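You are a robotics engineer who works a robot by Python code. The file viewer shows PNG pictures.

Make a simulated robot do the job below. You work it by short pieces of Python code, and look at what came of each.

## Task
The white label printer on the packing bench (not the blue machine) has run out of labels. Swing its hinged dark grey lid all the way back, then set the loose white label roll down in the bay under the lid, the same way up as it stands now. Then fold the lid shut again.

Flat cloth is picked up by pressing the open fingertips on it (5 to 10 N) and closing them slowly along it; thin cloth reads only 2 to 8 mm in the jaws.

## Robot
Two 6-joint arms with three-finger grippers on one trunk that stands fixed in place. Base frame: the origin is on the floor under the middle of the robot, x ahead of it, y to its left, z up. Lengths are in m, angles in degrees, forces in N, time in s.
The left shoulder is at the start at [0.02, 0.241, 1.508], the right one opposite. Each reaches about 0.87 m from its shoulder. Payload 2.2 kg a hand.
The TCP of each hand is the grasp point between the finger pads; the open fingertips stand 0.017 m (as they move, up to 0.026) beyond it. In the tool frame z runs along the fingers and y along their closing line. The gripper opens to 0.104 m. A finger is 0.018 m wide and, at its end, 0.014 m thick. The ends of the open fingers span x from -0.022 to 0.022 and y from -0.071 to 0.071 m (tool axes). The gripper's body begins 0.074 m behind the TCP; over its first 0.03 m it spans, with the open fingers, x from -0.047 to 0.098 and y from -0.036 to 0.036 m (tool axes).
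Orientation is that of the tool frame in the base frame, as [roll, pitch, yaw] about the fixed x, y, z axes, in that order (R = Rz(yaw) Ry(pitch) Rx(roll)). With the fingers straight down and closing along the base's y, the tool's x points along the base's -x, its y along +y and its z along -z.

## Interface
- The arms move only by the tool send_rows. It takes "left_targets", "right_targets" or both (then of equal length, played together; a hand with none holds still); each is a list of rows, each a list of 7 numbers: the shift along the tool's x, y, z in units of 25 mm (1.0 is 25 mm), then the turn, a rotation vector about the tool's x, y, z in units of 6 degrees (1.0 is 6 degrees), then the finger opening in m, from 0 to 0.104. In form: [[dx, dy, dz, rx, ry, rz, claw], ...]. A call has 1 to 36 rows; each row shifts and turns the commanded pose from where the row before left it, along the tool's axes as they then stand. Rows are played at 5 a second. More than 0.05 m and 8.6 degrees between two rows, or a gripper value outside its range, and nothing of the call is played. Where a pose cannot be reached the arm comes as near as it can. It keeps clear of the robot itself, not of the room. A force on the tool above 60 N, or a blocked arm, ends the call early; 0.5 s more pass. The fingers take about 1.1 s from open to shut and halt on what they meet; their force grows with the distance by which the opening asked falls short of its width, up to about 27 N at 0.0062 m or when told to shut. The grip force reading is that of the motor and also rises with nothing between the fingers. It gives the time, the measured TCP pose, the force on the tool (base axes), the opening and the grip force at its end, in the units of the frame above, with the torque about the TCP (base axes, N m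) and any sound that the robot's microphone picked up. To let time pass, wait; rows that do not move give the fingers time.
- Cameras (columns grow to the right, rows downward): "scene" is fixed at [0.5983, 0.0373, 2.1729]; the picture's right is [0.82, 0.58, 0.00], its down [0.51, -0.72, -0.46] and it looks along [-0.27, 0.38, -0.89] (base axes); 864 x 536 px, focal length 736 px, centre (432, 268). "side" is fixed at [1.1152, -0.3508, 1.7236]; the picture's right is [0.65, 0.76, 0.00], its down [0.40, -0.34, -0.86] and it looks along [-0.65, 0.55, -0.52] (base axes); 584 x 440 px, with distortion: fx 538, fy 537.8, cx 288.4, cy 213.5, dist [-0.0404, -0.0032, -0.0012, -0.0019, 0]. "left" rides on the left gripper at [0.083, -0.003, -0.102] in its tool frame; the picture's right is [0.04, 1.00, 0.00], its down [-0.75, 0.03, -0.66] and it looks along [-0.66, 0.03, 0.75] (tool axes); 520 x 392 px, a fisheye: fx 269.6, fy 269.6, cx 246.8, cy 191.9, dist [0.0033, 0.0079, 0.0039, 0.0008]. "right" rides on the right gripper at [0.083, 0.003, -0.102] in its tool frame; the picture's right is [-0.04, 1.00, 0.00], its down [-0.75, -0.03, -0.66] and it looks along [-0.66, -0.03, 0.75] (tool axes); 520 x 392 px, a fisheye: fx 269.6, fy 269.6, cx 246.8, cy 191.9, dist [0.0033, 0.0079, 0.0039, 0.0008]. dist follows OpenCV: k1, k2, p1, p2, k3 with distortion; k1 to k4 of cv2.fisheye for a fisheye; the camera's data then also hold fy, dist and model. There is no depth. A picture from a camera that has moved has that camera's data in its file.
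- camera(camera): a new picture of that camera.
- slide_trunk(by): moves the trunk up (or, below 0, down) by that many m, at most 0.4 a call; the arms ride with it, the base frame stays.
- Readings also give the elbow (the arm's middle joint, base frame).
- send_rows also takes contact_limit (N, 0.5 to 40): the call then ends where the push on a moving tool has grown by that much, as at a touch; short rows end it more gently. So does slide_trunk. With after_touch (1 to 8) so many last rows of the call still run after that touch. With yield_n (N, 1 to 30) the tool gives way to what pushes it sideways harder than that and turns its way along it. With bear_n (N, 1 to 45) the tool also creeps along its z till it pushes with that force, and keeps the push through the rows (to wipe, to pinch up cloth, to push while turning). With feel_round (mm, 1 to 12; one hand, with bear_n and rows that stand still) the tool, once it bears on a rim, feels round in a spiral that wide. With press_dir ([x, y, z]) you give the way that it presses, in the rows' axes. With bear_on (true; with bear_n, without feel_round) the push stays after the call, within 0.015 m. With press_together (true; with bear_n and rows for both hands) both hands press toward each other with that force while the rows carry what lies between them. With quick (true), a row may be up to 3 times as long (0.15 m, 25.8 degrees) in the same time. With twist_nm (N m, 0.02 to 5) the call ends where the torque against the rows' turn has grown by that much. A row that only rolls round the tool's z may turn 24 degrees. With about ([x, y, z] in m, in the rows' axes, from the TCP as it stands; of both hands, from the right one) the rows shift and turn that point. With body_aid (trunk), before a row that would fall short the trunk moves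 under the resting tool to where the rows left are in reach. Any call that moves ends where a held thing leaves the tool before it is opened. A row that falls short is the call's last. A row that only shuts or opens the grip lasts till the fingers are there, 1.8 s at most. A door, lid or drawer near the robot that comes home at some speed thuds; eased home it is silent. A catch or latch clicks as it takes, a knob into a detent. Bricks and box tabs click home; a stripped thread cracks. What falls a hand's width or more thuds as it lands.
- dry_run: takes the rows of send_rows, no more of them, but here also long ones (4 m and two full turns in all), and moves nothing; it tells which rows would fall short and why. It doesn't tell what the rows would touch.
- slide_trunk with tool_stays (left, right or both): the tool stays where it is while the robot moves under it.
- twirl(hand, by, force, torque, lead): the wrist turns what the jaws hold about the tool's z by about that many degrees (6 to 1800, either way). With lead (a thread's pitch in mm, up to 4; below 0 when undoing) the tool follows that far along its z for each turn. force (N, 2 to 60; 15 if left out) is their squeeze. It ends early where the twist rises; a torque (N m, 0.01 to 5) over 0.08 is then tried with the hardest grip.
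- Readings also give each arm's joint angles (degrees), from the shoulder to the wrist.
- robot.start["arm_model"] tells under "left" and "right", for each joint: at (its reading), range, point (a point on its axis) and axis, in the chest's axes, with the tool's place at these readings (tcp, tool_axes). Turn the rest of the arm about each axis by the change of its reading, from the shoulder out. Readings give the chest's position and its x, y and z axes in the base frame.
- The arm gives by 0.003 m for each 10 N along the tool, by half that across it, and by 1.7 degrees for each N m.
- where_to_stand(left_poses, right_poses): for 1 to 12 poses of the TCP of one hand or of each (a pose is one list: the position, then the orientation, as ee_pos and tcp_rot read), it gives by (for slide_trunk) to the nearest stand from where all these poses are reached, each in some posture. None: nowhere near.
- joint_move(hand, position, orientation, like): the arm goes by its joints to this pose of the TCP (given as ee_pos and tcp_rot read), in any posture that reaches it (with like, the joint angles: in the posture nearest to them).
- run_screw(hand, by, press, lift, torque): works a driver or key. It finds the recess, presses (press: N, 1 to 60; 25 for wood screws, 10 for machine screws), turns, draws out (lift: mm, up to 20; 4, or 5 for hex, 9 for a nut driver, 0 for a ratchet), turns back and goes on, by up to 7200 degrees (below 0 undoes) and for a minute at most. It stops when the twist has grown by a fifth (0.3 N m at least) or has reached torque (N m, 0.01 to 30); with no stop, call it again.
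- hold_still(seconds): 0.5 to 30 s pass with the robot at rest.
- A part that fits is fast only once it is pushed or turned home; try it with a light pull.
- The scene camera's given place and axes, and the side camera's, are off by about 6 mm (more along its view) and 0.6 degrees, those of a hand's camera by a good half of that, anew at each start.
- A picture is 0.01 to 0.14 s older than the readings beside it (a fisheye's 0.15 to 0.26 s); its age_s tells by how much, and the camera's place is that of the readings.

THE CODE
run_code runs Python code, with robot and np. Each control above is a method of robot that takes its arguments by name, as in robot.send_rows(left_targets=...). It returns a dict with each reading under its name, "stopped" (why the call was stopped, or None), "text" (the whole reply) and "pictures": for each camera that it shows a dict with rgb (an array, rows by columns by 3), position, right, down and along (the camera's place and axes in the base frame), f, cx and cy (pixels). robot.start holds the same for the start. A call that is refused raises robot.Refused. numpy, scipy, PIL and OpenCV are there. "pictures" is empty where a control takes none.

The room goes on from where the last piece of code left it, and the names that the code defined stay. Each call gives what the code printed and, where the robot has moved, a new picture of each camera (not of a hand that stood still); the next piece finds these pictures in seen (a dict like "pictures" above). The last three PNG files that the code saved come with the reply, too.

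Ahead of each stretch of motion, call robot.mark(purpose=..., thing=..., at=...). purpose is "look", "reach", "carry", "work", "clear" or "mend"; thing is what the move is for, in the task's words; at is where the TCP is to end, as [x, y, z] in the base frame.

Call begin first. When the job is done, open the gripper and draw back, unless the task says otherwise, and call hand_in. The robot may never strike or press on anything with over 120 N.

Request:
begin()

```text
The code runs in /workdir/runs/start0.
t: 0.0
left_ee_pos: [0.4177, 0.4934, 1.4132]
left_tcp_rot: [179.9, 0.0, 180.0]
left_force: [0.2, -0.1, 0.2]
left_ft_torque: [-0.02, 0.03, -0.03]
left_opening: 0.104
left_finger_force: 0.1
left_joint angles: [-16.2, 131.7, 0.0, 96.7, 130.0, -69.3, 5.4]
left_elbow: [0.1136, 0.4981, 1.7201]
right_ee_pos: [0.5148, -0.241, 1.1167]
right_tcp_rot: [180.0, -0.1, -180.0]
right_force: [-0.2, 0.1, -0.1]
right_ft_torque: [-0.02, -0.01, -0.02]
right_opening: 0.1039
right_finger_force: 0.0
right_joint angles: [29.3, 0.0, 0.0, 85.6, 0.0, -114.9, 0.0]
right_elbow: [0.2135, -0.2403, 1.2261]
trunk travel left (down, up): [-0.7, 0.042]
chest position: [0.0008, -0.0005, 1.5071]
chest axes: [[1.0, 0.0, -0.0008], [0.0, 1.0, -0.0002], [0.0008, 0.0002, 1.0]]
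at 0 s; pictures: scene, right, left, side
```

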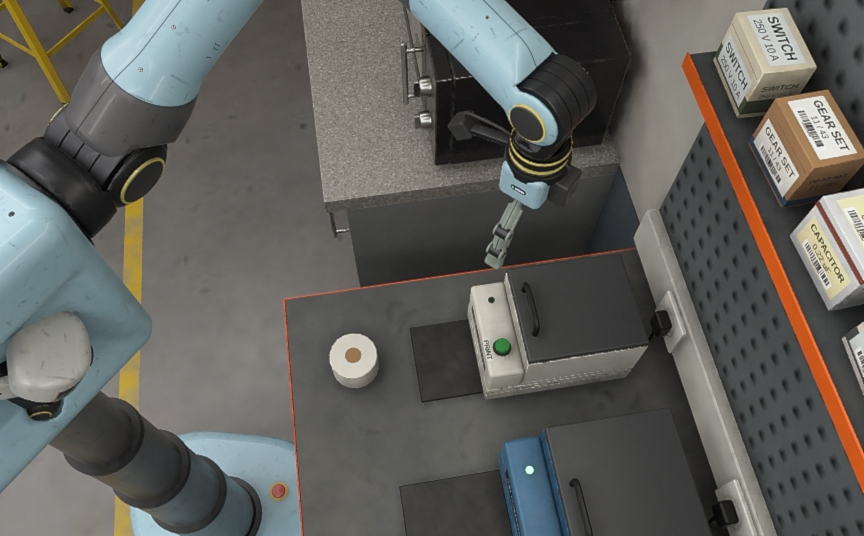

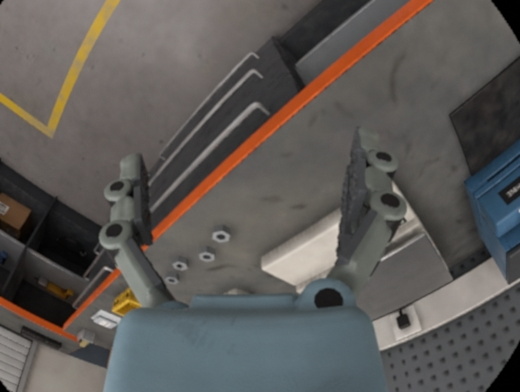

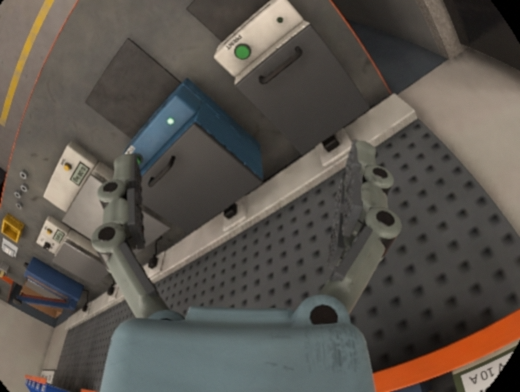

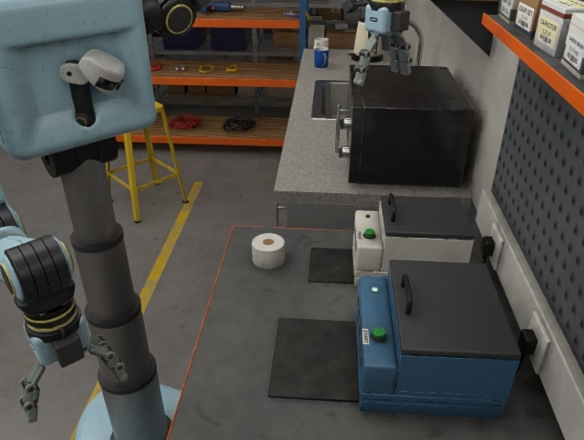

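```python
from PIL import Image
import cv2, json
S=robot.start
print(S.keys())
for k,p in S['pictures'].items():
    print(k,{a:(b if a!='rgb' else b.shape) for a,b in p.items()})
print(S['arm_model'])
def crop(p,box,sc,name):
    im=Image.fromarray(p['rgb'] if isinstance(p,dict) else p).crop(box)
    im=im.resize((int(im.width*sc),int(im.height*sc)),Image.BICUBIC); im.save(name)
P=S['pictures']
crop(P['scene'],(440,230,700,430),5,'a.png')
crop(P['side'],(330,170,510,310),7,'b.png')
crop(P['left'],(190,0,420,180),5,'c.png')
```

```text
dict_keys(['stopped', 'text', 't', 'left_ee_pos', 'left_tcp_rot', 'left_force', 'left_ft_torque', 'left_opening', 'left_finger_force', 'left_joint angles', 'left_elbow', 'right_ee_pos', 'right_tcp_rot', 'right_force', 'right_ft_torque', 'right_opening', 'right_finger_force', 'right_joint angles', 'right_elbow', 'trunk travel left (down, up)', 'chest position', 'chest axes', 'pictures', 'arm_model'])
scene {'position': array([0.5983, 0.0373, 2.1729]), 'right': array([0.8172, 0.5764, 0.    ]), 'down': array([ 0.5111, -0.7247, -0.4622]), 'along': array([-0.2664,  0.3777, -0.8868]), 'f': 736.3, 'cx': 432.0, 'cy': 268.0, 'age_s': 0.04, 'rgb': (536, 864, 3)}
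right {'position': array([ 0.4323, -0.2379,  1.219 ]), 'right': array([ 3.950e-02,  9.992e-01, -1.000e-04]), 'down': array([ 0.7539, -0.0297,  0.6563]), 'along': array([ 0.6558, -0.0261, -0.7545]), 'f': 269.6, 'cx': 246.8, 'cy': 191.9, 'fy': 269.6, 'dist': array([0.0033, 0.0079, 0.0039, 0.0008]), 'model': 'fisheye', 'age_s': 0.212, 'rgb': (392, 520, 3)}
left {'position': array([0.3349, 0.4903, 1.5143]), 'right': array([-0.0409,  0.9992,  0.001 ]), 'down': array([0.7537, 0.0302, 0.6566]), 'along': array([ 0.656 ,  0.0276, -0.7542]), 'f': 269.6, 'cx': 246.8, 'cy': 191.9, 'fy': 269.6, 'dist': array([0.0033, 0.0079, 0.0039, 0.0008]), 'model': 'fisheye', 'age_s': 0.185, 'rgb': (392, 520, 3)}
side {'position': array([ 1.1152, -0.3508,  1.7236]), 'right': array([0.6475, 0.7621, 0.    ]), 'down': array([ 0.395 , -0.3356, -0.8552]), 'along': array([-0.6517,  0.5537, -0.5184]), 'f': 538.0, 'cx': 288.4, 'cy': 213.5, 'fy': 537.8, 'dist': array([-0.0404, -0.0032, -0.0012, -0.0019,  0.    ]), 'model': 'radial', 'age_s': 0.026, 'rgb': (440, 584, 3)}
{'left': {'at': [-16.24, 131.71, 0.0, 96.68, 130.01, -69.32, 5.37], 'range': [[-66.0, 170.0], [-23.0, 147.0], [0.0, 0.0], [2.0, 144.0], [-164.0, 164.0], [-115.0, 115.0], [-172.0, 172.0]], 'point': [[0.0195, 0.17, 0.0003], [0.0195, 0.2409, 0.0003], [0.0386, 0.3178, 0.0661], [0.1124, 0.4971, 0.2111], [0.2159, 0.5109, 0.1938], [0.4167, 0.4922, 0.118], [0.4168, 0.4922, 0.063]], 'axis': [[0.0, -1.0, -0.0002], [0.9602, 0.0, -0.2793], [0.0, 0.0, 0.0], [-0.2085, 0.6655, -0.7167], [-0.9321, 0.0868, 0.3517], [-0.0929, -0.9957, -0.0004], [-0.0015, -0.0003, 1.0]], 'slides': [False, False, False, False, False, False, False], 'tcp': [0.4171, 0.4922, -0.0942], 'tool_axes': [[-1.0, -0.0007, -0.0015], [-0.0007, 1.0, 0.0003], [0.0015, 0.0003, -1.0]]}, 'right':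 {'at': [29.33, 0.0, 0.0, 85.55, 0.0, -114.85, 0.0], 'range': [[-66.0, 170.0], [-23.0, 147.0], [0.0, 0.0], [2.0, 144.0], [-164.0, 164.0], [-115.0, 115.0], [-172.0, 172.0]], 'point': [[0.0195, -0.1705, 0.0002], [0.0195, -0.2414, 0.0002], [0.0699, -0.2414, -0.0895], [0.2142, -0.2414, -0.284], [0.319, -0.2414, -0.2689], [0.5144, -0.2414, -0.1782], [0.5144, -0.2414, -0.2332]], 'axis': [[0.0, -1.0, -0.0002], [-0.8716, 0.0001, -0.4902], [0.0, 0.0, 0.0], [0.0, -1.0, -0.0002], [0.907, -0.0001, 0.4211], [0.0, -1.0, -0.0001], [0.0009, 0.0001, -1.0]], 'slides': [False, False, False, False, False, False, False], 'tcp': [0.5145, -0.2414, -0.3904], 'tool_axes': [[-1.0, 0.0, -0.0009], [0.0, 1.0, 0.0001], [0.0009, 0.0001, -1.0]]}}
at 0 s; pictures: a.png, b.png, c.png
```

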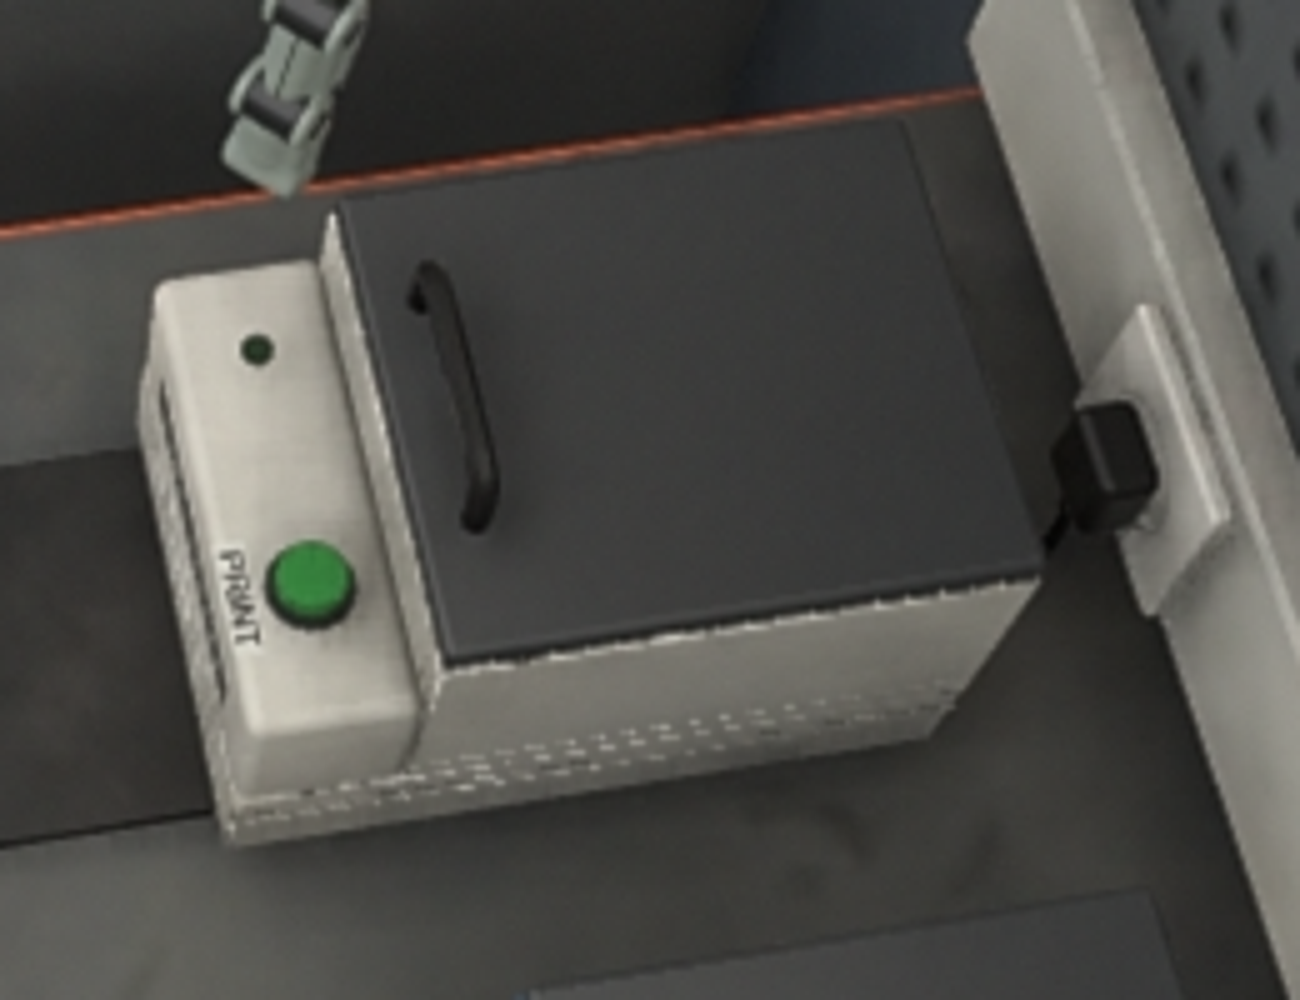

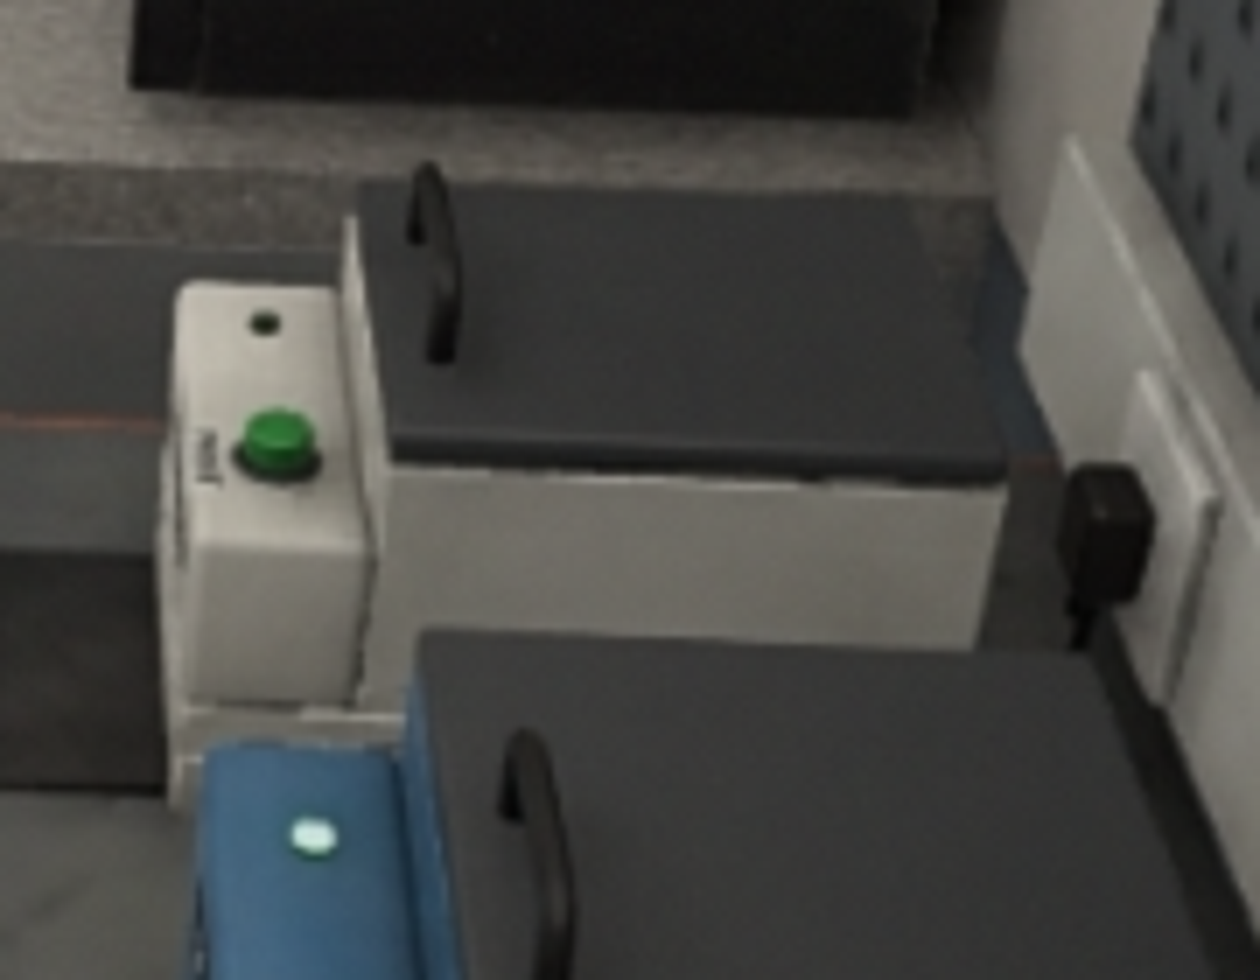

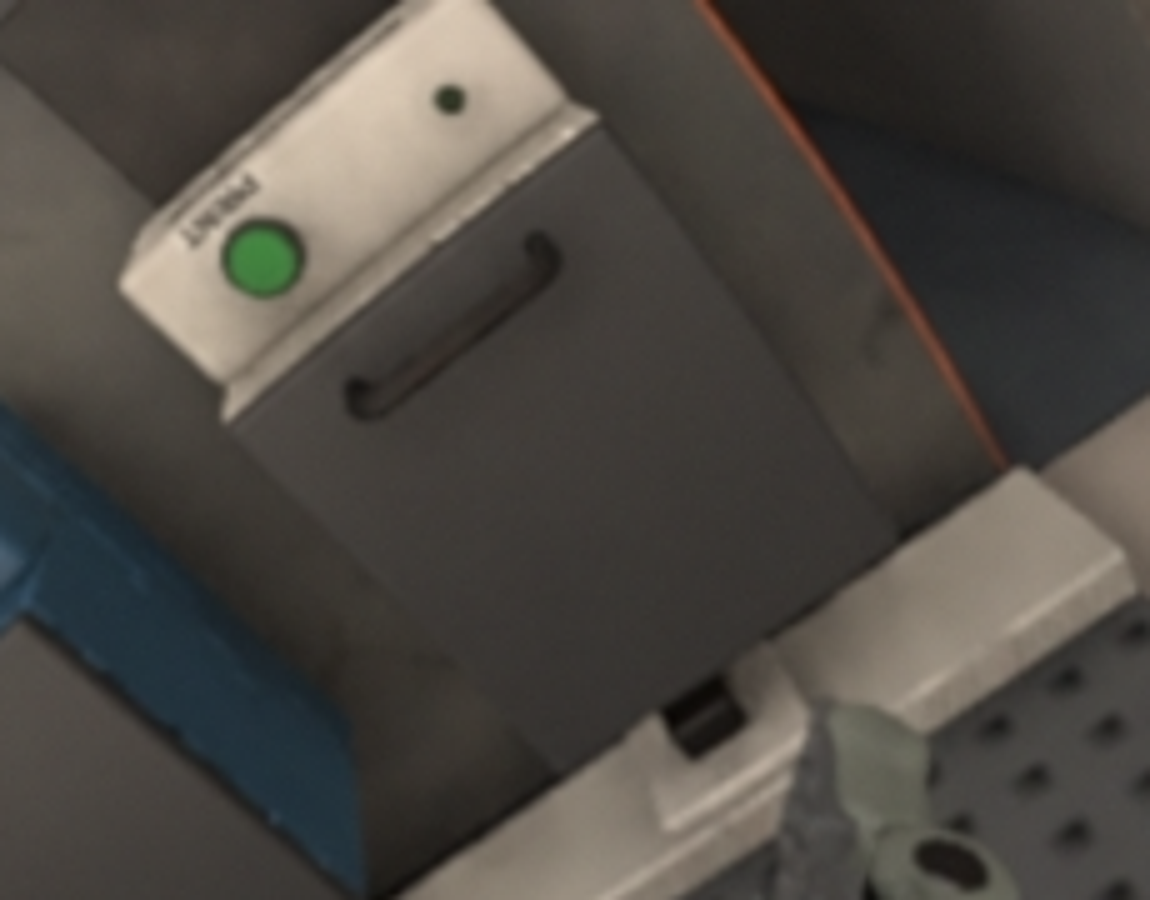

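```python
from scipy.spatial.transform import Rotation as Rot
from scipy.optimize import least_squares
np.set_printoptions(precision=4,suppress=True)
def KD(p):
    K=np.array([[p['f'],0,p['cx']],[0,p.get('fy',p['f']),p['cy']],[0,0,1.]])
    return K
def ray(p,uv):
    K=KD(p); uv=np.array(uv,float).reshape(1,1,2)
    m=p.get('model')
    if m=='fisheye': n=cv2.fisheye.undistortPoints(uv,K,np.array(p['dist'],float)).ravel()
    elif m=='radial': n=cv2.undistortPoints(uv,K,np.array(p['dist'],float)).ravel()
    else: n=np.array([(uv[0,0,0]-p['cx'])/p['f'],(uv[0,0,1]-p['cy'])/p['f']])
    d=n[0]*np.array(p['right'])+n[1]*np.array(p['down'])+np.array(p['along'])
    return np.array(p['position']),d/np.linalg.norm(d)
def proj(p,X):
    X=np.atleast_2d(np.array(X,float))
    M=np.array([p['right'],p['down'],p['along']])
    c=(X-np.array(p['position']))@M.T
    K=KD(p); m=p.get('model')
    if m=='fisheye':
        r=np.hypot(c[:,0],c[:,1]); th=np.arctan2(r,c[:,2]); k=p['dist']
        td=th*(1+k[0]*th**2+k[1]*th**4+k[2]*th**6+k[3]*th**8)
        return np.c_[K[0,0]*td*c[:,0]/r+K[0,2],K[1,1]*td*c[:,1]/r+K[1,2]]
    if m=='radial':
        return cv2.projectPoints(c.reshape(-1,1,3),np.zeros(3),np.zeros(3),K,np.array(p['dist'],float))[0].reshape(-1,2)
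    return np.c_[K[0,0]*c[:,0]/c[:,2]+K[0,2],K[1,1]*c[:,1]/c[:,2]+K[1,2]]
def tri(obs):
    A=np.zeros((3,3));b=np.zeros(3)
    for p,uv in obs:
        o,d=ray(p,uv); M=np.eye(3)-np.outer(d,d); A+=M;b+=M@o
    X=np.linalg.solve(A,b)
    return X,[np.round(proj(p,X)[0]-np.array(uv),1) for p,uv in obs]
def onz(p,uv,z):
    o,d=ray(p,uv); return o+d*(z-o[2])/d[2]
def A_(x,y): return (440+x/5-.5,230+y/5-.5)
def B_(x,y): return (330+x/7-.5,170+y/7-.5)
def C_(x,y): return (190+x/5-.5,y/5-.5)
pts={
'led':[(257,349),(264,323),(450,99)],
'btn':[(311,577),(279,430),(262,262)],
'lidFL':[(338,203),(357,184),(601,124)],
'lidFR':[(446,655),(392,432),(228,428)],
'lidBR':[(1040,565),(1005,452),(562,775)],
'lidBL':[(903,118),(905,198),(903,537)],
'hfootL':[(418,300),(417,236),(537,243)],
'hfootR':[(476,520),(441,355),(357,390)],
}
for k,(a,b,c) in pts.items():
    print(k,*tri([(P['scene'],A_(*a)),(P['side'],B_(*b)),(P['left'],C_(*c))]), tri([(P['scene'],A_(*a)),(P['side'],B_(*b))])[0])
crop(P['scene'],(310,315,400,405),10,'a.png')
crop(P['side'],(235,220,305,280),12,'b.png')
```

```text
led [0.369  0.5436 1.0191] [array([ 1.4, -2.9]), array([0.3, 0.9]), array([-2.8, -0.7])] [0.3724 0.5357 1.026 ]
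btn [0.4315 0.4807 1.0298] [array([ 1.9, -3.8]), array([0.1, 1.3]), array([-3.1, -0.5])] [0.4354 0.4716 1.0388]
lidFL [0.3694 0.5877 1.0606] [array([ 1.3, -3.1]), array([0.3, 0.8]), array([-3.2, -0.7])] [0.3731 0.5793 1.0671]
lidFR [0.4856 0.4714 1.0599] [array([ 1.9, -3.8]), array([0. , 1.3]), array([-3.1, -0.4])] [0.489  0.4627 1.0684]
lidBR [0.6244 0.6081 1.0627] [array([ 0.7, -4.9]), array([0.2, 1.5]), array([-2.8,  0.3])] [0.6282 0.5954 1.0737]
lidBL [0.507  0.7263 1.0629] [array([-0.9, -4.2]), array([0.7, 1. ]), array([-2.7,  0.8])] [0.5127 0.7134 1.0728]
hfootL [0.4118 0.5705 1.0642] [array([ 1.3, -3.2]), array([0.4, 0.8]), array([-3.1, -0.7])] [0.4151 0.5622 1.0707]
hfootR [0.469  0.5149 1.0638] [array([ 1.5, -3.8]), array([0.1, 1.2]), array([-3.1, -0.3])] [0.4728 0.5057 1.0723]
at 0 s; pictures: a.png, b.png
```

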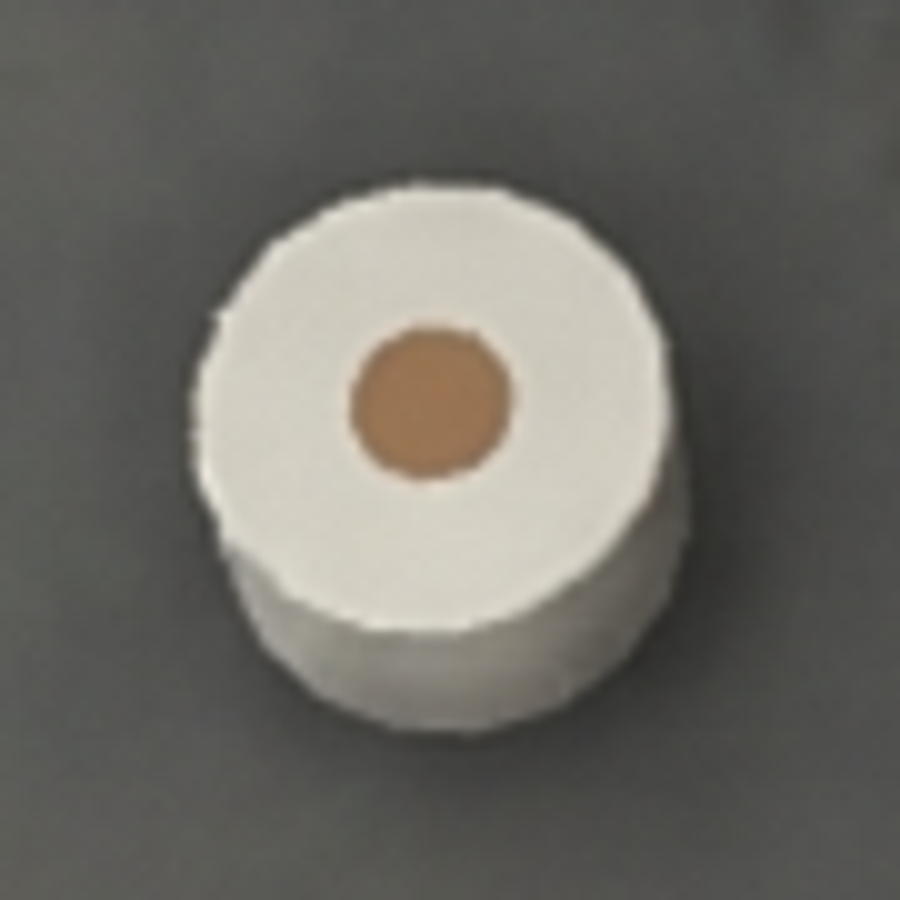

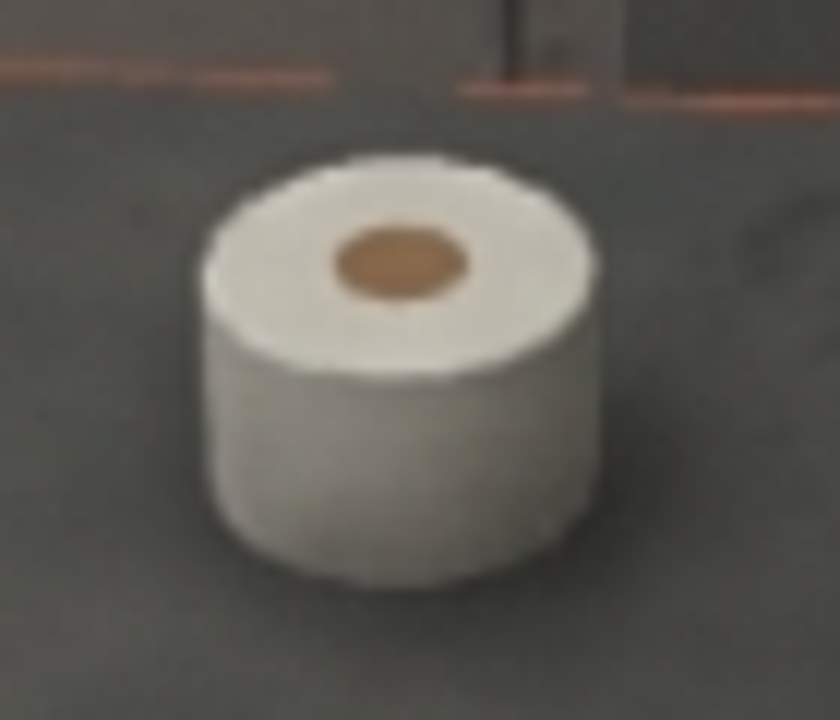

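```python
crop(P['scene'],(0,0,864,536),2,'a.png')
crop(P['side'],(0,0,584,440),3,'b.png')
crop(P['left'],(0,0,520,392),3,'c.png')
```

```text
at 0 s; pictures: a.png, b.png, c.png
```

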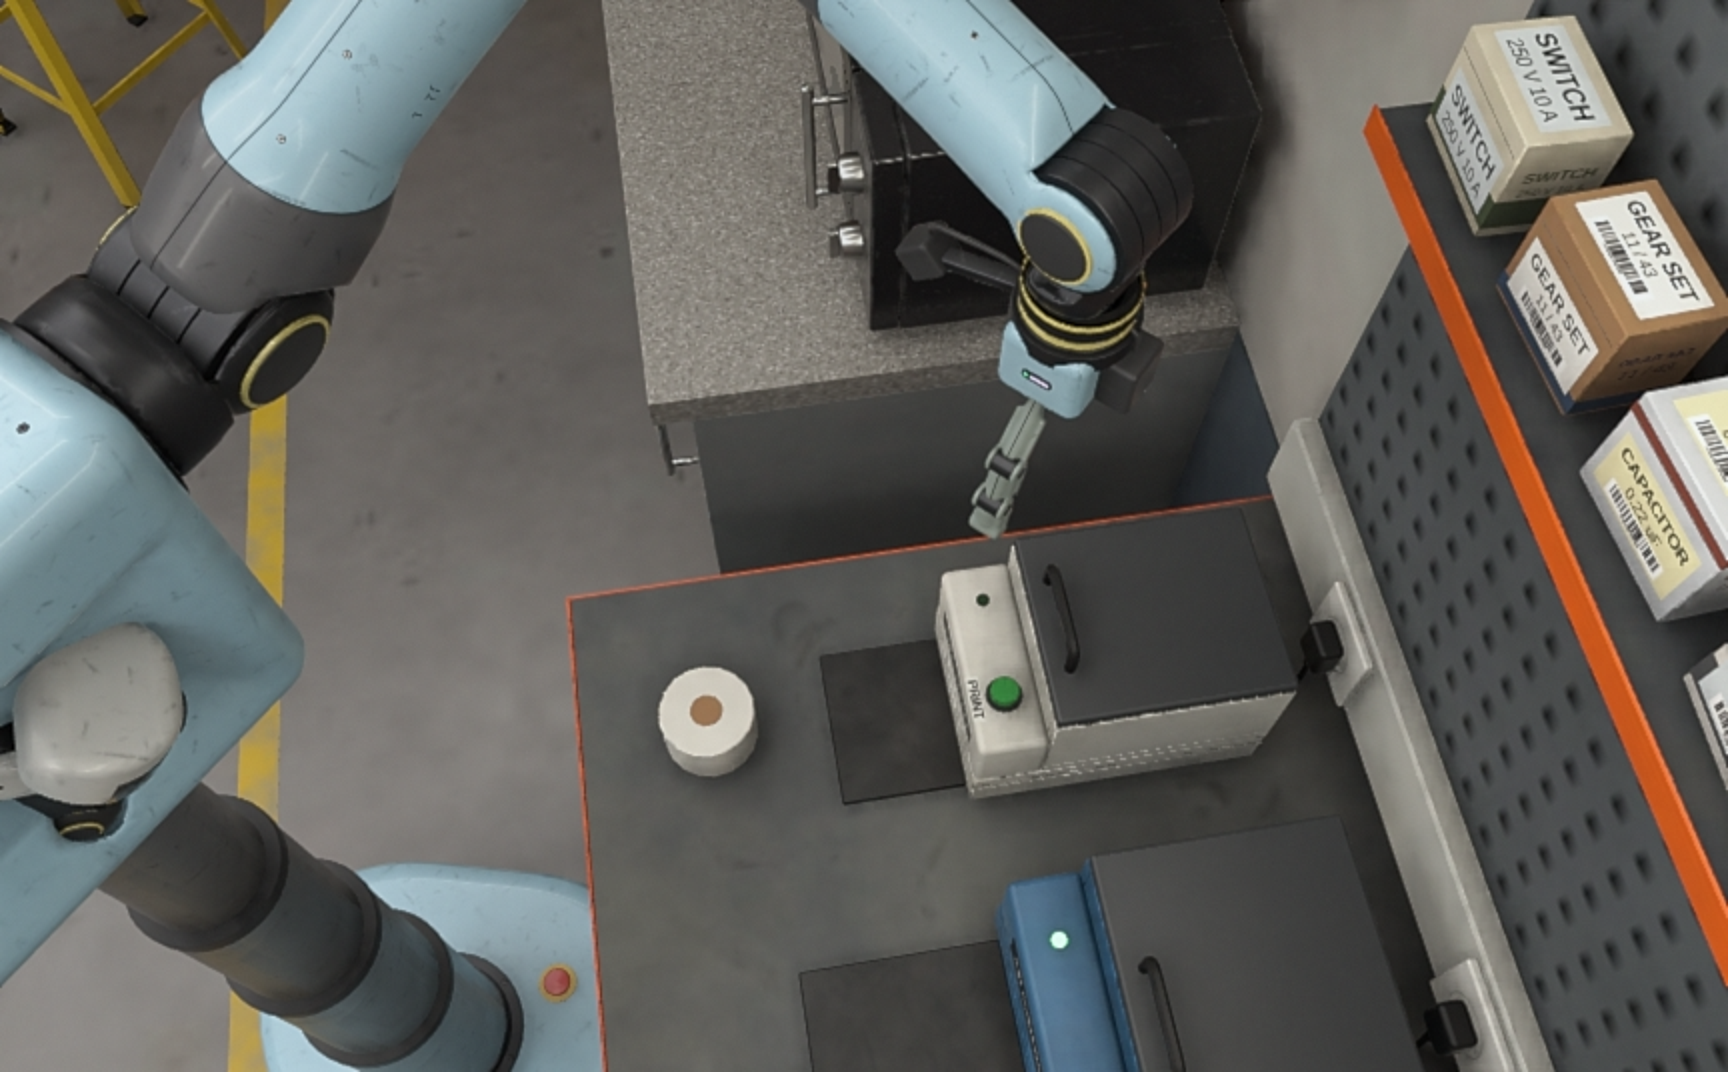

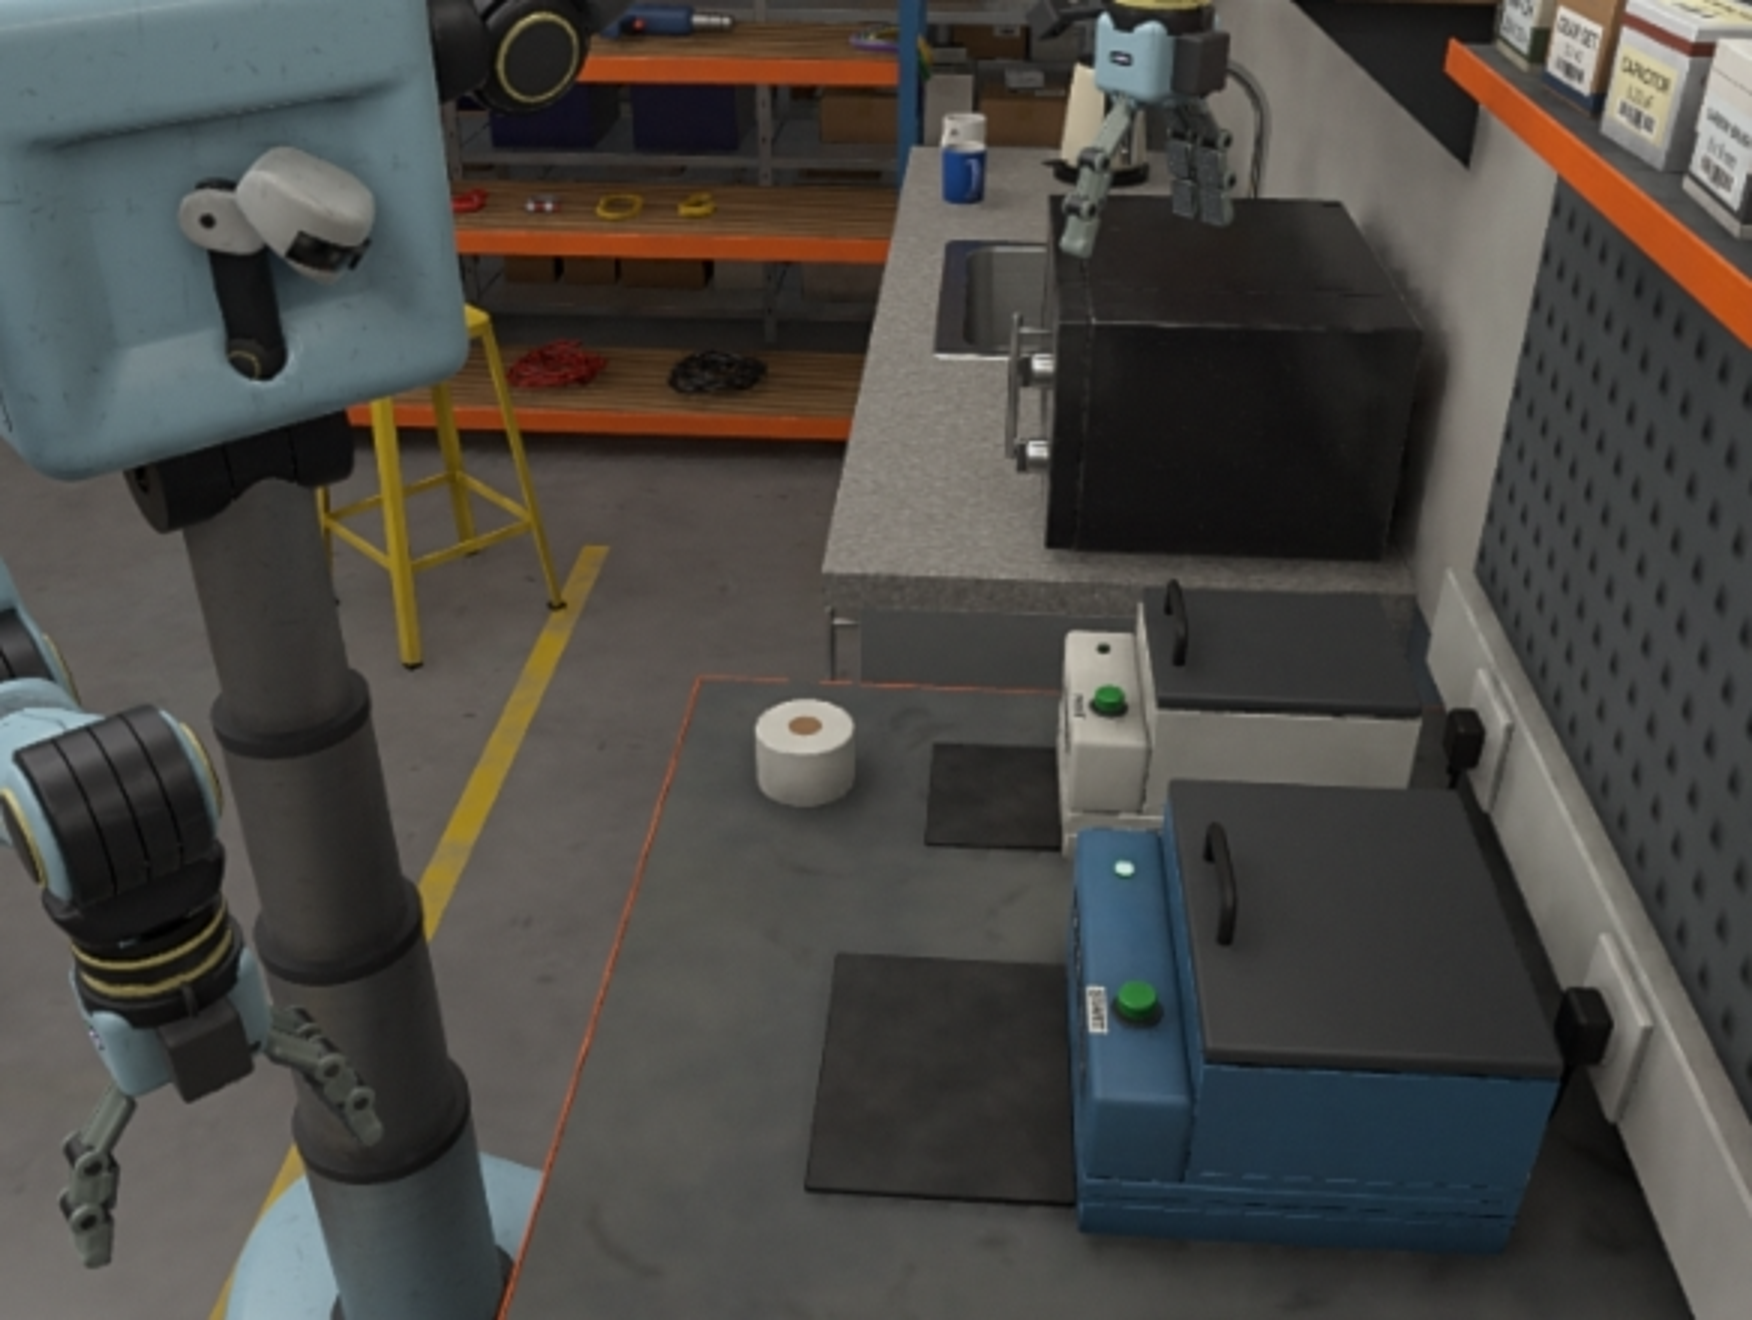

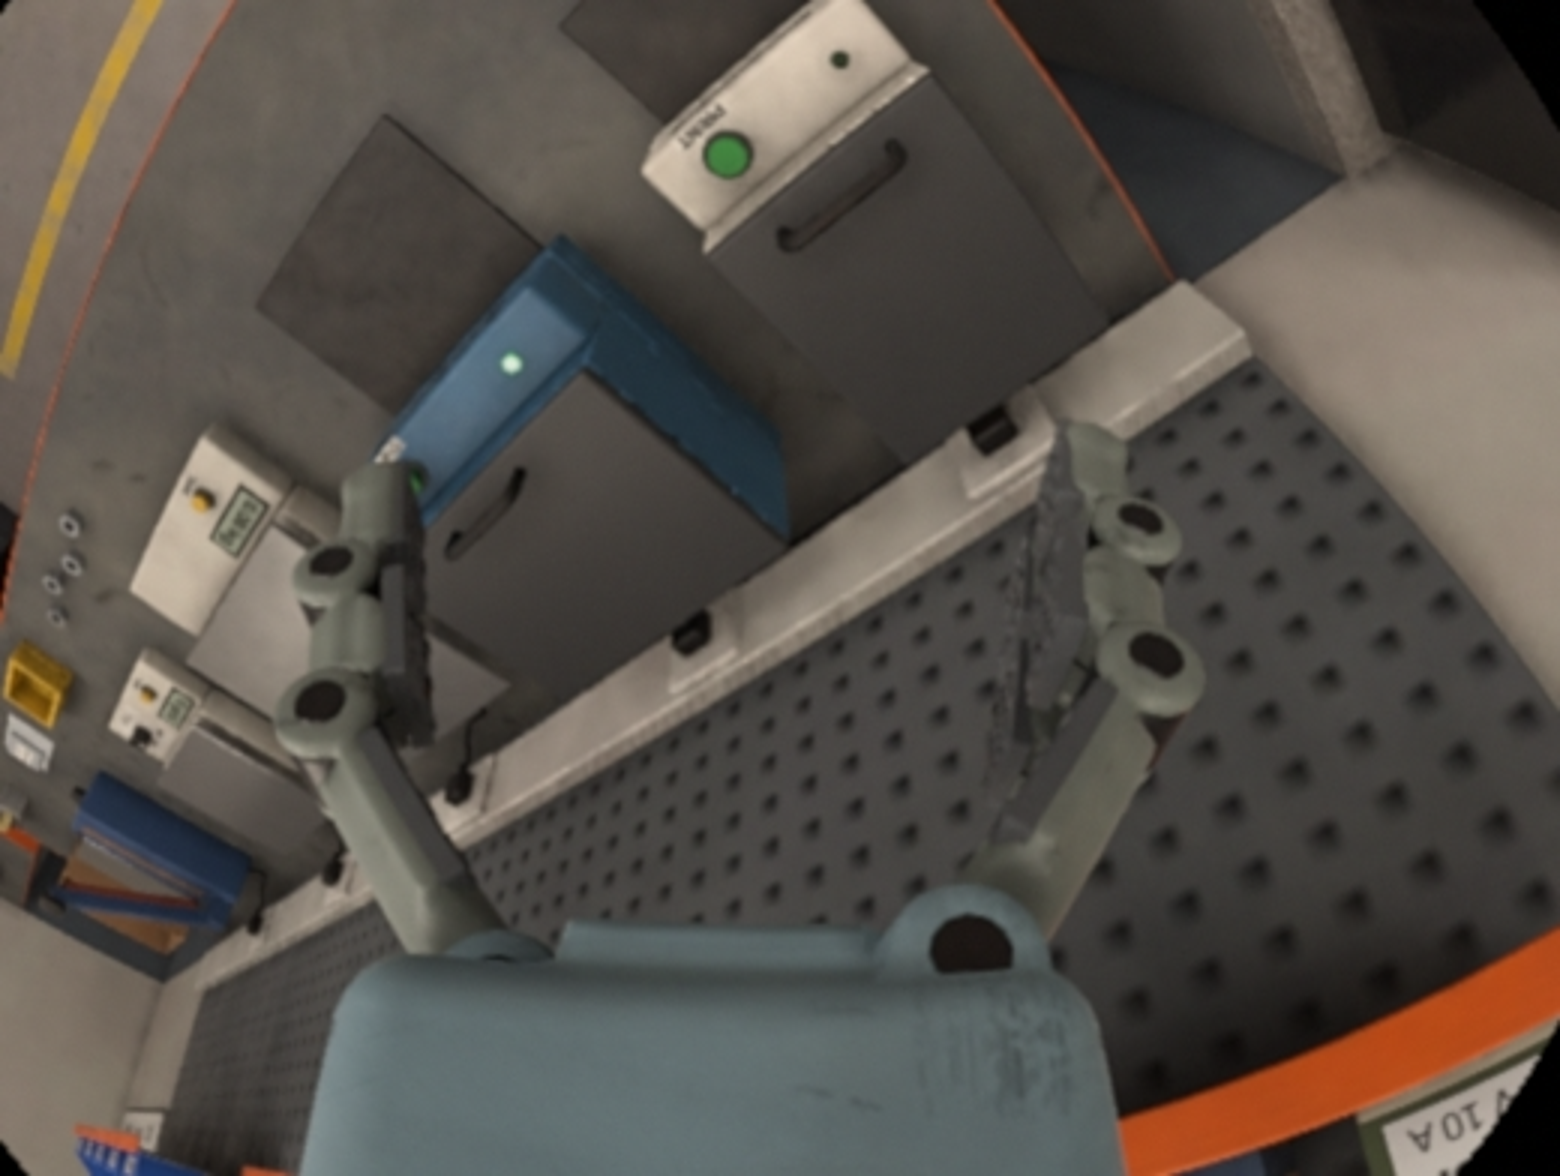

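```python
def a2(x,y): return (x/2-.5,y/2-.5)
def b3(x,y): return (x/3-.5,y/3-.5)
OBS={}  # name -> list of (camname, pic, uv)
def add(n,cam,pic,uv): OBS.setdefault(n,[]).append((cam,pic,np.array(uv,float)))
for k,(a,b,c) in pts.items():
    add(k,'scene',P['scene'],A_(*a));add(k,'side',P['side'],B_(*b))
    if k not in('lidBR','lidBL'): add(k,'left',P['left'],C_(*c))
more={
'bled':[(1059,940),(1124,869),(511,363)],
'blidFL':[(1094,858),(1170,781),(586,372)],
'blidBL':[(1339,817),(1453,790),(785,545)],
'bmatFL':[(800,973),(836,954),(386,116)],
'bmatFR':[None,(806,1189),(257,304)],
'matFR':[(844,803),(925,844),(560,27)],
'matFL':[(821,657),(932,744),None],
'bench':[(568,599),(698,678),None],
'roll':[(706.4,710.5),(805.3,725.7),None],
'ductTF':[(1296,421),(1449,569),(1243,331)],
'ductBF':[(1268,477),(1427,660),(1184,281)],
'shelfT':[(1375,105),(1451,39),None],
'shelfB':[(1365,131),(1447,72),None],
'counter':[(648,405),(823,572),None],
'ovenBL':[(870,329),(1047,547),None],
'pegB':[(1319,421),(1476,570),(1256,354)],
'baseFR':[(972,797),(1064,857),None],
'thumb':[(985,531),(1075,254),None],
'logo':[(1036,379),(1121,58),None],
}
for k,(a,b,c) in more.items():
    if a: add(k,'scene',P['scene'],a2(*a))
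    if b: add(k,'side',P['side'],b3(*b))
    if c: add(k,'left',P['left'],b3(*c))
def corr(p,x):
    q=dict(p); M=np.array([p['right'],p['down'],p['along']]).T
    M2=M@Rot.from_rotvec(x[3:]).as_matrix()
    q['position']=np.array(p['position'])+M@x[:3]
    q['right'],q['down'],q['along']=M2.T
    return q
CAMS=['scene','side','left']
SIG={'scene':np.r_[.004,.004,.007,[np.radians(.4)]*3],'side':np.r_[.004,.004,.007,[np.radians(.4)]*3],'left':np.r_[.002,.002,.003,[np.radians(.22)]*3]}
LEVEL=[['lidFL','lidFR','lidBR','lidBL'],['bmatFL','bmatFR','matFR','matFL'],['blidFL','blidBL']]
def BA(extra=None):
    names=[n for n in OBS if len(OBS[n])>1]
    X0=np.array([tri([(p,uv) for c,p,uv in OBS[n]])[0] for n in names])
    def res(z):
        cx={c:z[6*i:6*i+6] for i,c in enumerate(CAMS)}; X=dict(zip(names,z[18:].reshape(-1,3)))
        r=[cx[c]/SIG[c] for c in CAMS]
        cache={}
        for n in names:
            for c,p,uv in OBS[n]:
                if id(p) not in cache: cache[id(p)]=corr(p,cx[c])
                r.append((proj(cache[id(p)],X[n])[0]-uv)/0.6)
        for L in LEVEL:
            zz=np.array([X[n][2] for n in L]); r.append((zz-zz.mean())/0.0007)
        if extra: r.append(extra(X,cx))
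        return np.concatenate(r)
    s=least_squares(res,np.r_[np.zeros(18),X0.ravel()],loss='soft_l1',f_scale=2,x_scale=0.01)
    z=s.x
    return {c:z[6*i:6*i+6] for i,c in enumerate(CAMS)},dict(zip(names,z[18:].reshape(-1,3))),s
tcp0=np.array(S['left_ee_pos'])
ex=lambda X,cx:(X['thumb']-(tcp0+[0,-0.062,-0.017]))/np.array([.002,.005,.003])
CX,X,s=BA(ex)
print(s.cost,{c:(v[:3],np.degrees(v[3:])) for c,v in CX.items()})
U=np.array([1,1,0])/2**.5;V=np.array([-1,1,0])/2**.5;Z=np.array([0,0,1.])
B=np.array([U,V,Z])
for n,x in X.items(): print(n,x,B@x,[np.round(proj(corr(p,CX[c]),x)[0]-uv,1) for c,p,uv in OBS[n]])
```

```text
20.794487729993104 {'scene': (array([ 0.0036, -0.0041,  0.0082]), array([ 0.2013,  0.0132, -0.5434])), 'side': (array([-0.0005,  0.0016, -0.0027]), array([0.0488, 0.1261, 0.2168])), 'left': (array([ 0.0001, -0.0001, -0.0041]), array([ 0.0024, -0.0962,  0.0634]))}
led [0.3672 0.5489 1.0179] [0.6478 0.1284 1.0179] [array([0. , 0.3]), array([ 0. , -0.2]), array([ 0.1, -0.1])]
btn [0.43   0.4855 1.0291] [0.6474 0.0392 1.0291] [array([ 0.2, -0. ]), array([-0.1,  0. ]), array([-0.1, -0.1])]
lidFL [0.3676 0.5932 1.0596] [0.6794 0.1595 1.0596] [array([ 0.3, -0.1]), array([-0.1, -0.3]), array([-0.2, -0.1])]
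lidFR [0.4843 0.4761 1.0597] [ 0.6791 -0.0058  1.0597] [array([0.2, 0.2]), array([-0.2, -0.3]), array([ 0.1, -0.1])]
lidBR [0.6233 0.6149 1.0598] [ 0.8756 -0.006   1.0598] [array([ 0.1, -0.1]), array([-0.2,  0.3])]
lidBL [0.5065 0.7339 1.0598] [0.8771 0.1608 1.0598] [array([-0.4, -0. ]), array([0.5, 0.2])]
hfootL [0.4101 0.5761 1.0627] [0.6974 0.1173 1.0627] [array([0.3, 0.3]), array([-0. , -0.2]), array([ 0. , -0.3])]
hfootR [0.4676 0.52   1.0629] [0.6983 0.037  1.0629] [array([0.1, 0.1]), array([-0.2, -0.1]), array([ 0.1, -0. ])]
bled [0.5752 0.3409 1.0196] [ 0.6478 -0.1657  1.0196] [array([-0. ,  0.2]), array([-0.1, -0.2]), array([0.3, 0. ])]
blidFL [0.5636 0.3995 1.0587] [ 0.681  -0.116   1.0587] [array([-0.4, -0.5]), array([0.7, 0.2]), array([-0.6,  0.4])]
blidBL [0.7007 0.5371 1.059 ] [ 0.8753 -0.1157  1.059 ] [array([-0.7, -0.2]), array([0.1, 0.8]), array([0.4, 0.8])]
bmatFL [0.4105 0.2211 0.8993] [ 0.4466 -0.1339  0.8993] [array([-0.1,  0.3]), array([0.5, 0.2]), array([ 0. , -0.7])]
bmatFR [0.5649 0.0665 0.8989] [ 0.4465 -0.3524  0.8989] [array([-0.2, -0.2]), array([0.1, 0.4])]
matFR [0.354  0.3619 0.899 ] [0.5062 0.0056 0.899 ] [array([-0. ,  0.5]), array([ 0.2, -0.4]), array([ 0.2, -0.3])]
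matFL [0.253  0.4632 0.899 ] [0.5064 0.1486 0.899 ] [array([-0.3,  0.1]), array([ 0.5, -0.2])]
bench [0.0202 0.3721 0.8942] [0.2774 0.2488 0.8942] [array([-0.2,  0. ]), array([ 0.2, -0. ])]
roll [0.216  0.347  0.9507] [0.3981 0.0926 0.9507] [array([ 0.1, -0. ]), array([-0.2,  0. ])]
ductTF [0.5025 0.8526 1.041 ] [0.9582 0.2476 1.041 ] [array([-0.2,  0.3]), array([0., 0.]), array([0.4, 0.1])]
ductBF [0.5022 0.8486 0.9473] [0.9552 0.245  0.9473] [array([-0.1, -0.2]), array([0.2, 0.1]), array([-0.3,  0.1])]
shelfT [0.4729 0.7545 1.4993] [0.8679 0.1991 1.4993] [array([-0.1,  0. ]), array([ 0.2, -0.1])]
shelfB [0.4733 0.7559 1.476 ] [0.8692 0.1999 1.476 ] [array([-0.1,  0. ]), array([ 0.2, -0.1])]
counter [-0.0523  0.5828  0.9044] [0.3751 0.4491 0.9044] [array([ 0.3, -0.1]), array([-0.6,  0. ])]
ovenBL [0.0815 0.7831 0.9186] [0.6114 0.4961 0.9186] [array([ 0.3, -0.1]), array([-0.5,  0. ])]
pegB [0.5189 0.868  1.0405] [0.9807 0.2469 1.0405] [array([ 0.4, -0.9]), array([-0.4,  0.3]), array([-0.9,  0.1])]
baseFR [0.4428 0.4329 0.901 ] [ 0.6192 -0.007   0.901 ] [array([-0.2,  0. ]), array([ 0.2, -0. ])]
thumb [0.4185 0.4231 1.3944] [0.5951 0.0032 1.3944] [array([ 0.3, -0.2]), array([-0.5,  0. ])]
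logo [0.4177 0.4564 1.5143] [0.6181 0.0274 1.5143] [array([ 0.2, -0. ]), array([-0.3,  0. ])]
at 0 s; pictures: none, as the robot has not moved
```

```python
from PIL import ImageDraw
def W(u,v,z): return B.T@np.array([u,v,z],float)
def avgpic(cam,n=6):
    ps=[robot.camera(camera=cam)['pictures'][cam] for i in range(n)]
    q=dict(ps[-1]); q['rgb']=np.mean([p['rgb'].astype(float) for p in ps],0).round().astype(np.uint8); return q
def overlay(p,cam,box,sc,name,lines=(),dots=(),gamma=1.0):
    rgb=(255*(p['rgb']/255.)**gamma).astype(np.uint8)
    im=Image.fromarray(rgb).crop(box); im=im.resize((int(im.width*sc),int(im.height*sc)),Image.BICUBIC)
    d=ImageDraw.Draw(im); q=corr(p,CX[cam])
    f=lambda L:[tuple((uv+.5-np.array(box[:2]))*sc) for uv in proj(q,L)]
    for L in lines:
        L=np.array(L); LL=np.concatenate([np.linspace(L[i],L[i+1],8) for i in range(len(L)-1)])
        d.line(f(LL),fill=(255,0,0),width=1)
    if len(dots):
        for x,y in f(np.array(dots)): d.ellipse([x-3,y-3,x+3,y+3],outline=(0,255,0))
    im.save(name)
P0={c:avgpic(c) for c in CAMS}
hd=[W(.698,.037,1.061),W(.698,.037,1.091),W(.698,.117,1.091),W(.698,.117,1.061)]
ld=[W(.679,-.006,1.061),W(.679,.160,1.061),W(.876,.160,1.061),W(.876,-.006,1.061),W(.679,-.006,1.061)]
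overlay(P0['scene'],'scene',(495,265,575,370),11,'a.png',[hd,ld],gamma=.6)
overlay(P0['side'],'side',(370,185,425,245),18,'b.png',[hd,ld],gamma=.6)
overlay(P0['left'],'left',(230,15,320,100),12,'c.png',[hd,ld],gamma=.6)
AM=S['arm_model']['left']
CH=np.array(S['chest position'])
def fk(q,ch=None,allp=False):
    ch=CH if ch is None else ch
    R=np.eye(3);t=np.zeros(3);pp=[]
    for i in range(7):
        a=np.array(AM['axis'][i]);p=np.array(AM['point'][i])
        pp.append(R@p+t+ch)
        if i==2: continue
        Ri=Rot.from_rotvec(a/np.linalg.norm(a)*np.radians(q[i]-AM['at'][i])).as_matrix()
        t=t+R@(p-Ri@p);R=R@Ri
    T=R@np.array(AM['tool_axes']).T
    x=R@np.array(AM['tcp'])+t+ch
    return (x,T,pp) if allp else (x,T)
IDX=[0,1,3,4,5,6];RG=np.array(AM['range'])[IDX]
def ik(x,T,q0,ch=None):
    def r(z):
        q=np.zeros(7);q[IDX]=z;a,b=fk(q,ch)
        return np.r_[(a-x),0.2*Rot.from_matrix(b@T.T).as_rotvec()]*1000
    s=least_squares(r,np.clip(np.array(q0,float)[IDX],RG[:,0]+.01,RG[:,1]-.01),bounds=(RG[:,0],RG[:,1]))
    q=np.zeros(7);q[IDX]=s.x
    return q,np.linalg.norm(s.fun)
def Thand(phi):  # phi: dip of fingers below horizontal, pointing to +u
    c,s=np.cos(np.radians(phi)),np.sin(np.radians(phi))
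    z=c*U-s*Z;y=s*U+c*Z
    return np.array([np.cross(y,z),y,z]).T
HU,HZ=.876,1.055
def lidpt(u,z,th,v=.077):
    c,s=np.cos(np.radians(th)),np.sin(np.radians(th));du,dz=u-HU,z-HZ
    return W(HU+c*du+s*dz,v,HZ-s*du+c*dz)
for ph0 in (0,20,45,60):
    q=S['left_joint angles'];print('ph0',ph0)
    for th in range(0,101,20):
        ph=ph0+(85-ph0)*th/100
        q,e=ik(lidpt(.698,1.091,th),Thand(ph),q)
        print(th,ph,q.round(0),round(e,1),(B@fk(q,allp=True)[2][3]).round(2))
```

```text
ph0 0
0 0.0 [-11.  24.   0.  87. -80. -46.  20.] 0.0 [0.26 0.28 1.19]
20 17.0 [-12.  38.   0. 104. -32. -56. -12.] 0.0 [0.32 0.32 1.24]
40 34.0 [ -1.  51.   0. 104.   4. -68. -27.] 0.0 [0.39 0.33 1.29]
60 51.0 [ 20.  50.   0.  87.  24. -79. -49.] 0.0 [0.44 0.27 1.31]
80 68.0 [ 51.  41.   0.  49.  19. -85. -73.] 0.0 [0.5  0.16 1.37]
100 85.0 [ 75.  39.   0.  11.   8. -72. -83.] 59.3 [0.52 0.12 1.47]
ph0 20
0 20.0 [-13.  31.   0. 100. -37. -51. -11.] 0.0 [0.29 0.31 1.22]
20 33.0 [ -9.  46.   0. 107.  -6. -66. -22.] 0.0 [0.35 0.33 1.27]
40 46.0 [  4.  53.   0. 101.  19. -75. -34.] 0.0 [0.41 0.32 1.31]
60 59.0 [ 26.  49.   0.  82.  27. -86. -54.] 0.0 [0.46 0.25 1.32]
80 72.0 [ 57.  40.   0.  41.  17. -86. -76.] 0.0 [0.51 0.15 1.39]
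100 85.0 [ 75.  39.   0.  11.   8. -72. -83.] 59.3 [0.52 0.12 1.47]
ph0 45
0 45.0 [ -8.  42.   0. 103.   3. -67. -29.] 0.0 [0.34 0.32 1.25]
20 53.0 [ -0.  51.   0. 103.  21. -77. -33.] 0.0 [0.39 0.32 1.29]
40 61.0 [ 14.  52.   0.  93.  32. -86. -45.] 0.0 [0.43 0.29 1.31]
60 69.0 [ 35.  46.   0.  72.  29. -93. -61.] 0.0 [0.47 0.22 1.33]
80 77.0 [ 67.  39.   0.  27.  12. -85. -80.] 0.0 [0.52 0.13 1.43]
100 85.0 [ 75.  39.   0.  11.   8. -72. -83.] 59.3 [0.52 0.12 1.47]
ph0 60
0 60.0 [-66. 133.   0.  99.  34. -27.  51.] 4.3 [0.52 0.17 1.58]
20 65.0 [-55. 129.   0.  97.  67. -26.  13.] 0.0 [0.51 0.21 1.61]
40 70.0 [-51. 130.   0.  86. 106. -28. -26.] 0.0 [0.51 0.21 1.62]
60 75.0 [-59. 135.   0.  65. 143. -38. -60.] 0.0 [0.51 0.17 1.61]
80 80.0 [-66. 137.   0.  49. 158. -45. -74.] 30.3 [0.52 0.15 1.58]
100 85.0 [-66. 136.   0.  48. 159. -41. -76.] 88.2 [0.52 0.16 1.58]
at 0 s; pictures: a.png, b.png, c.png
```

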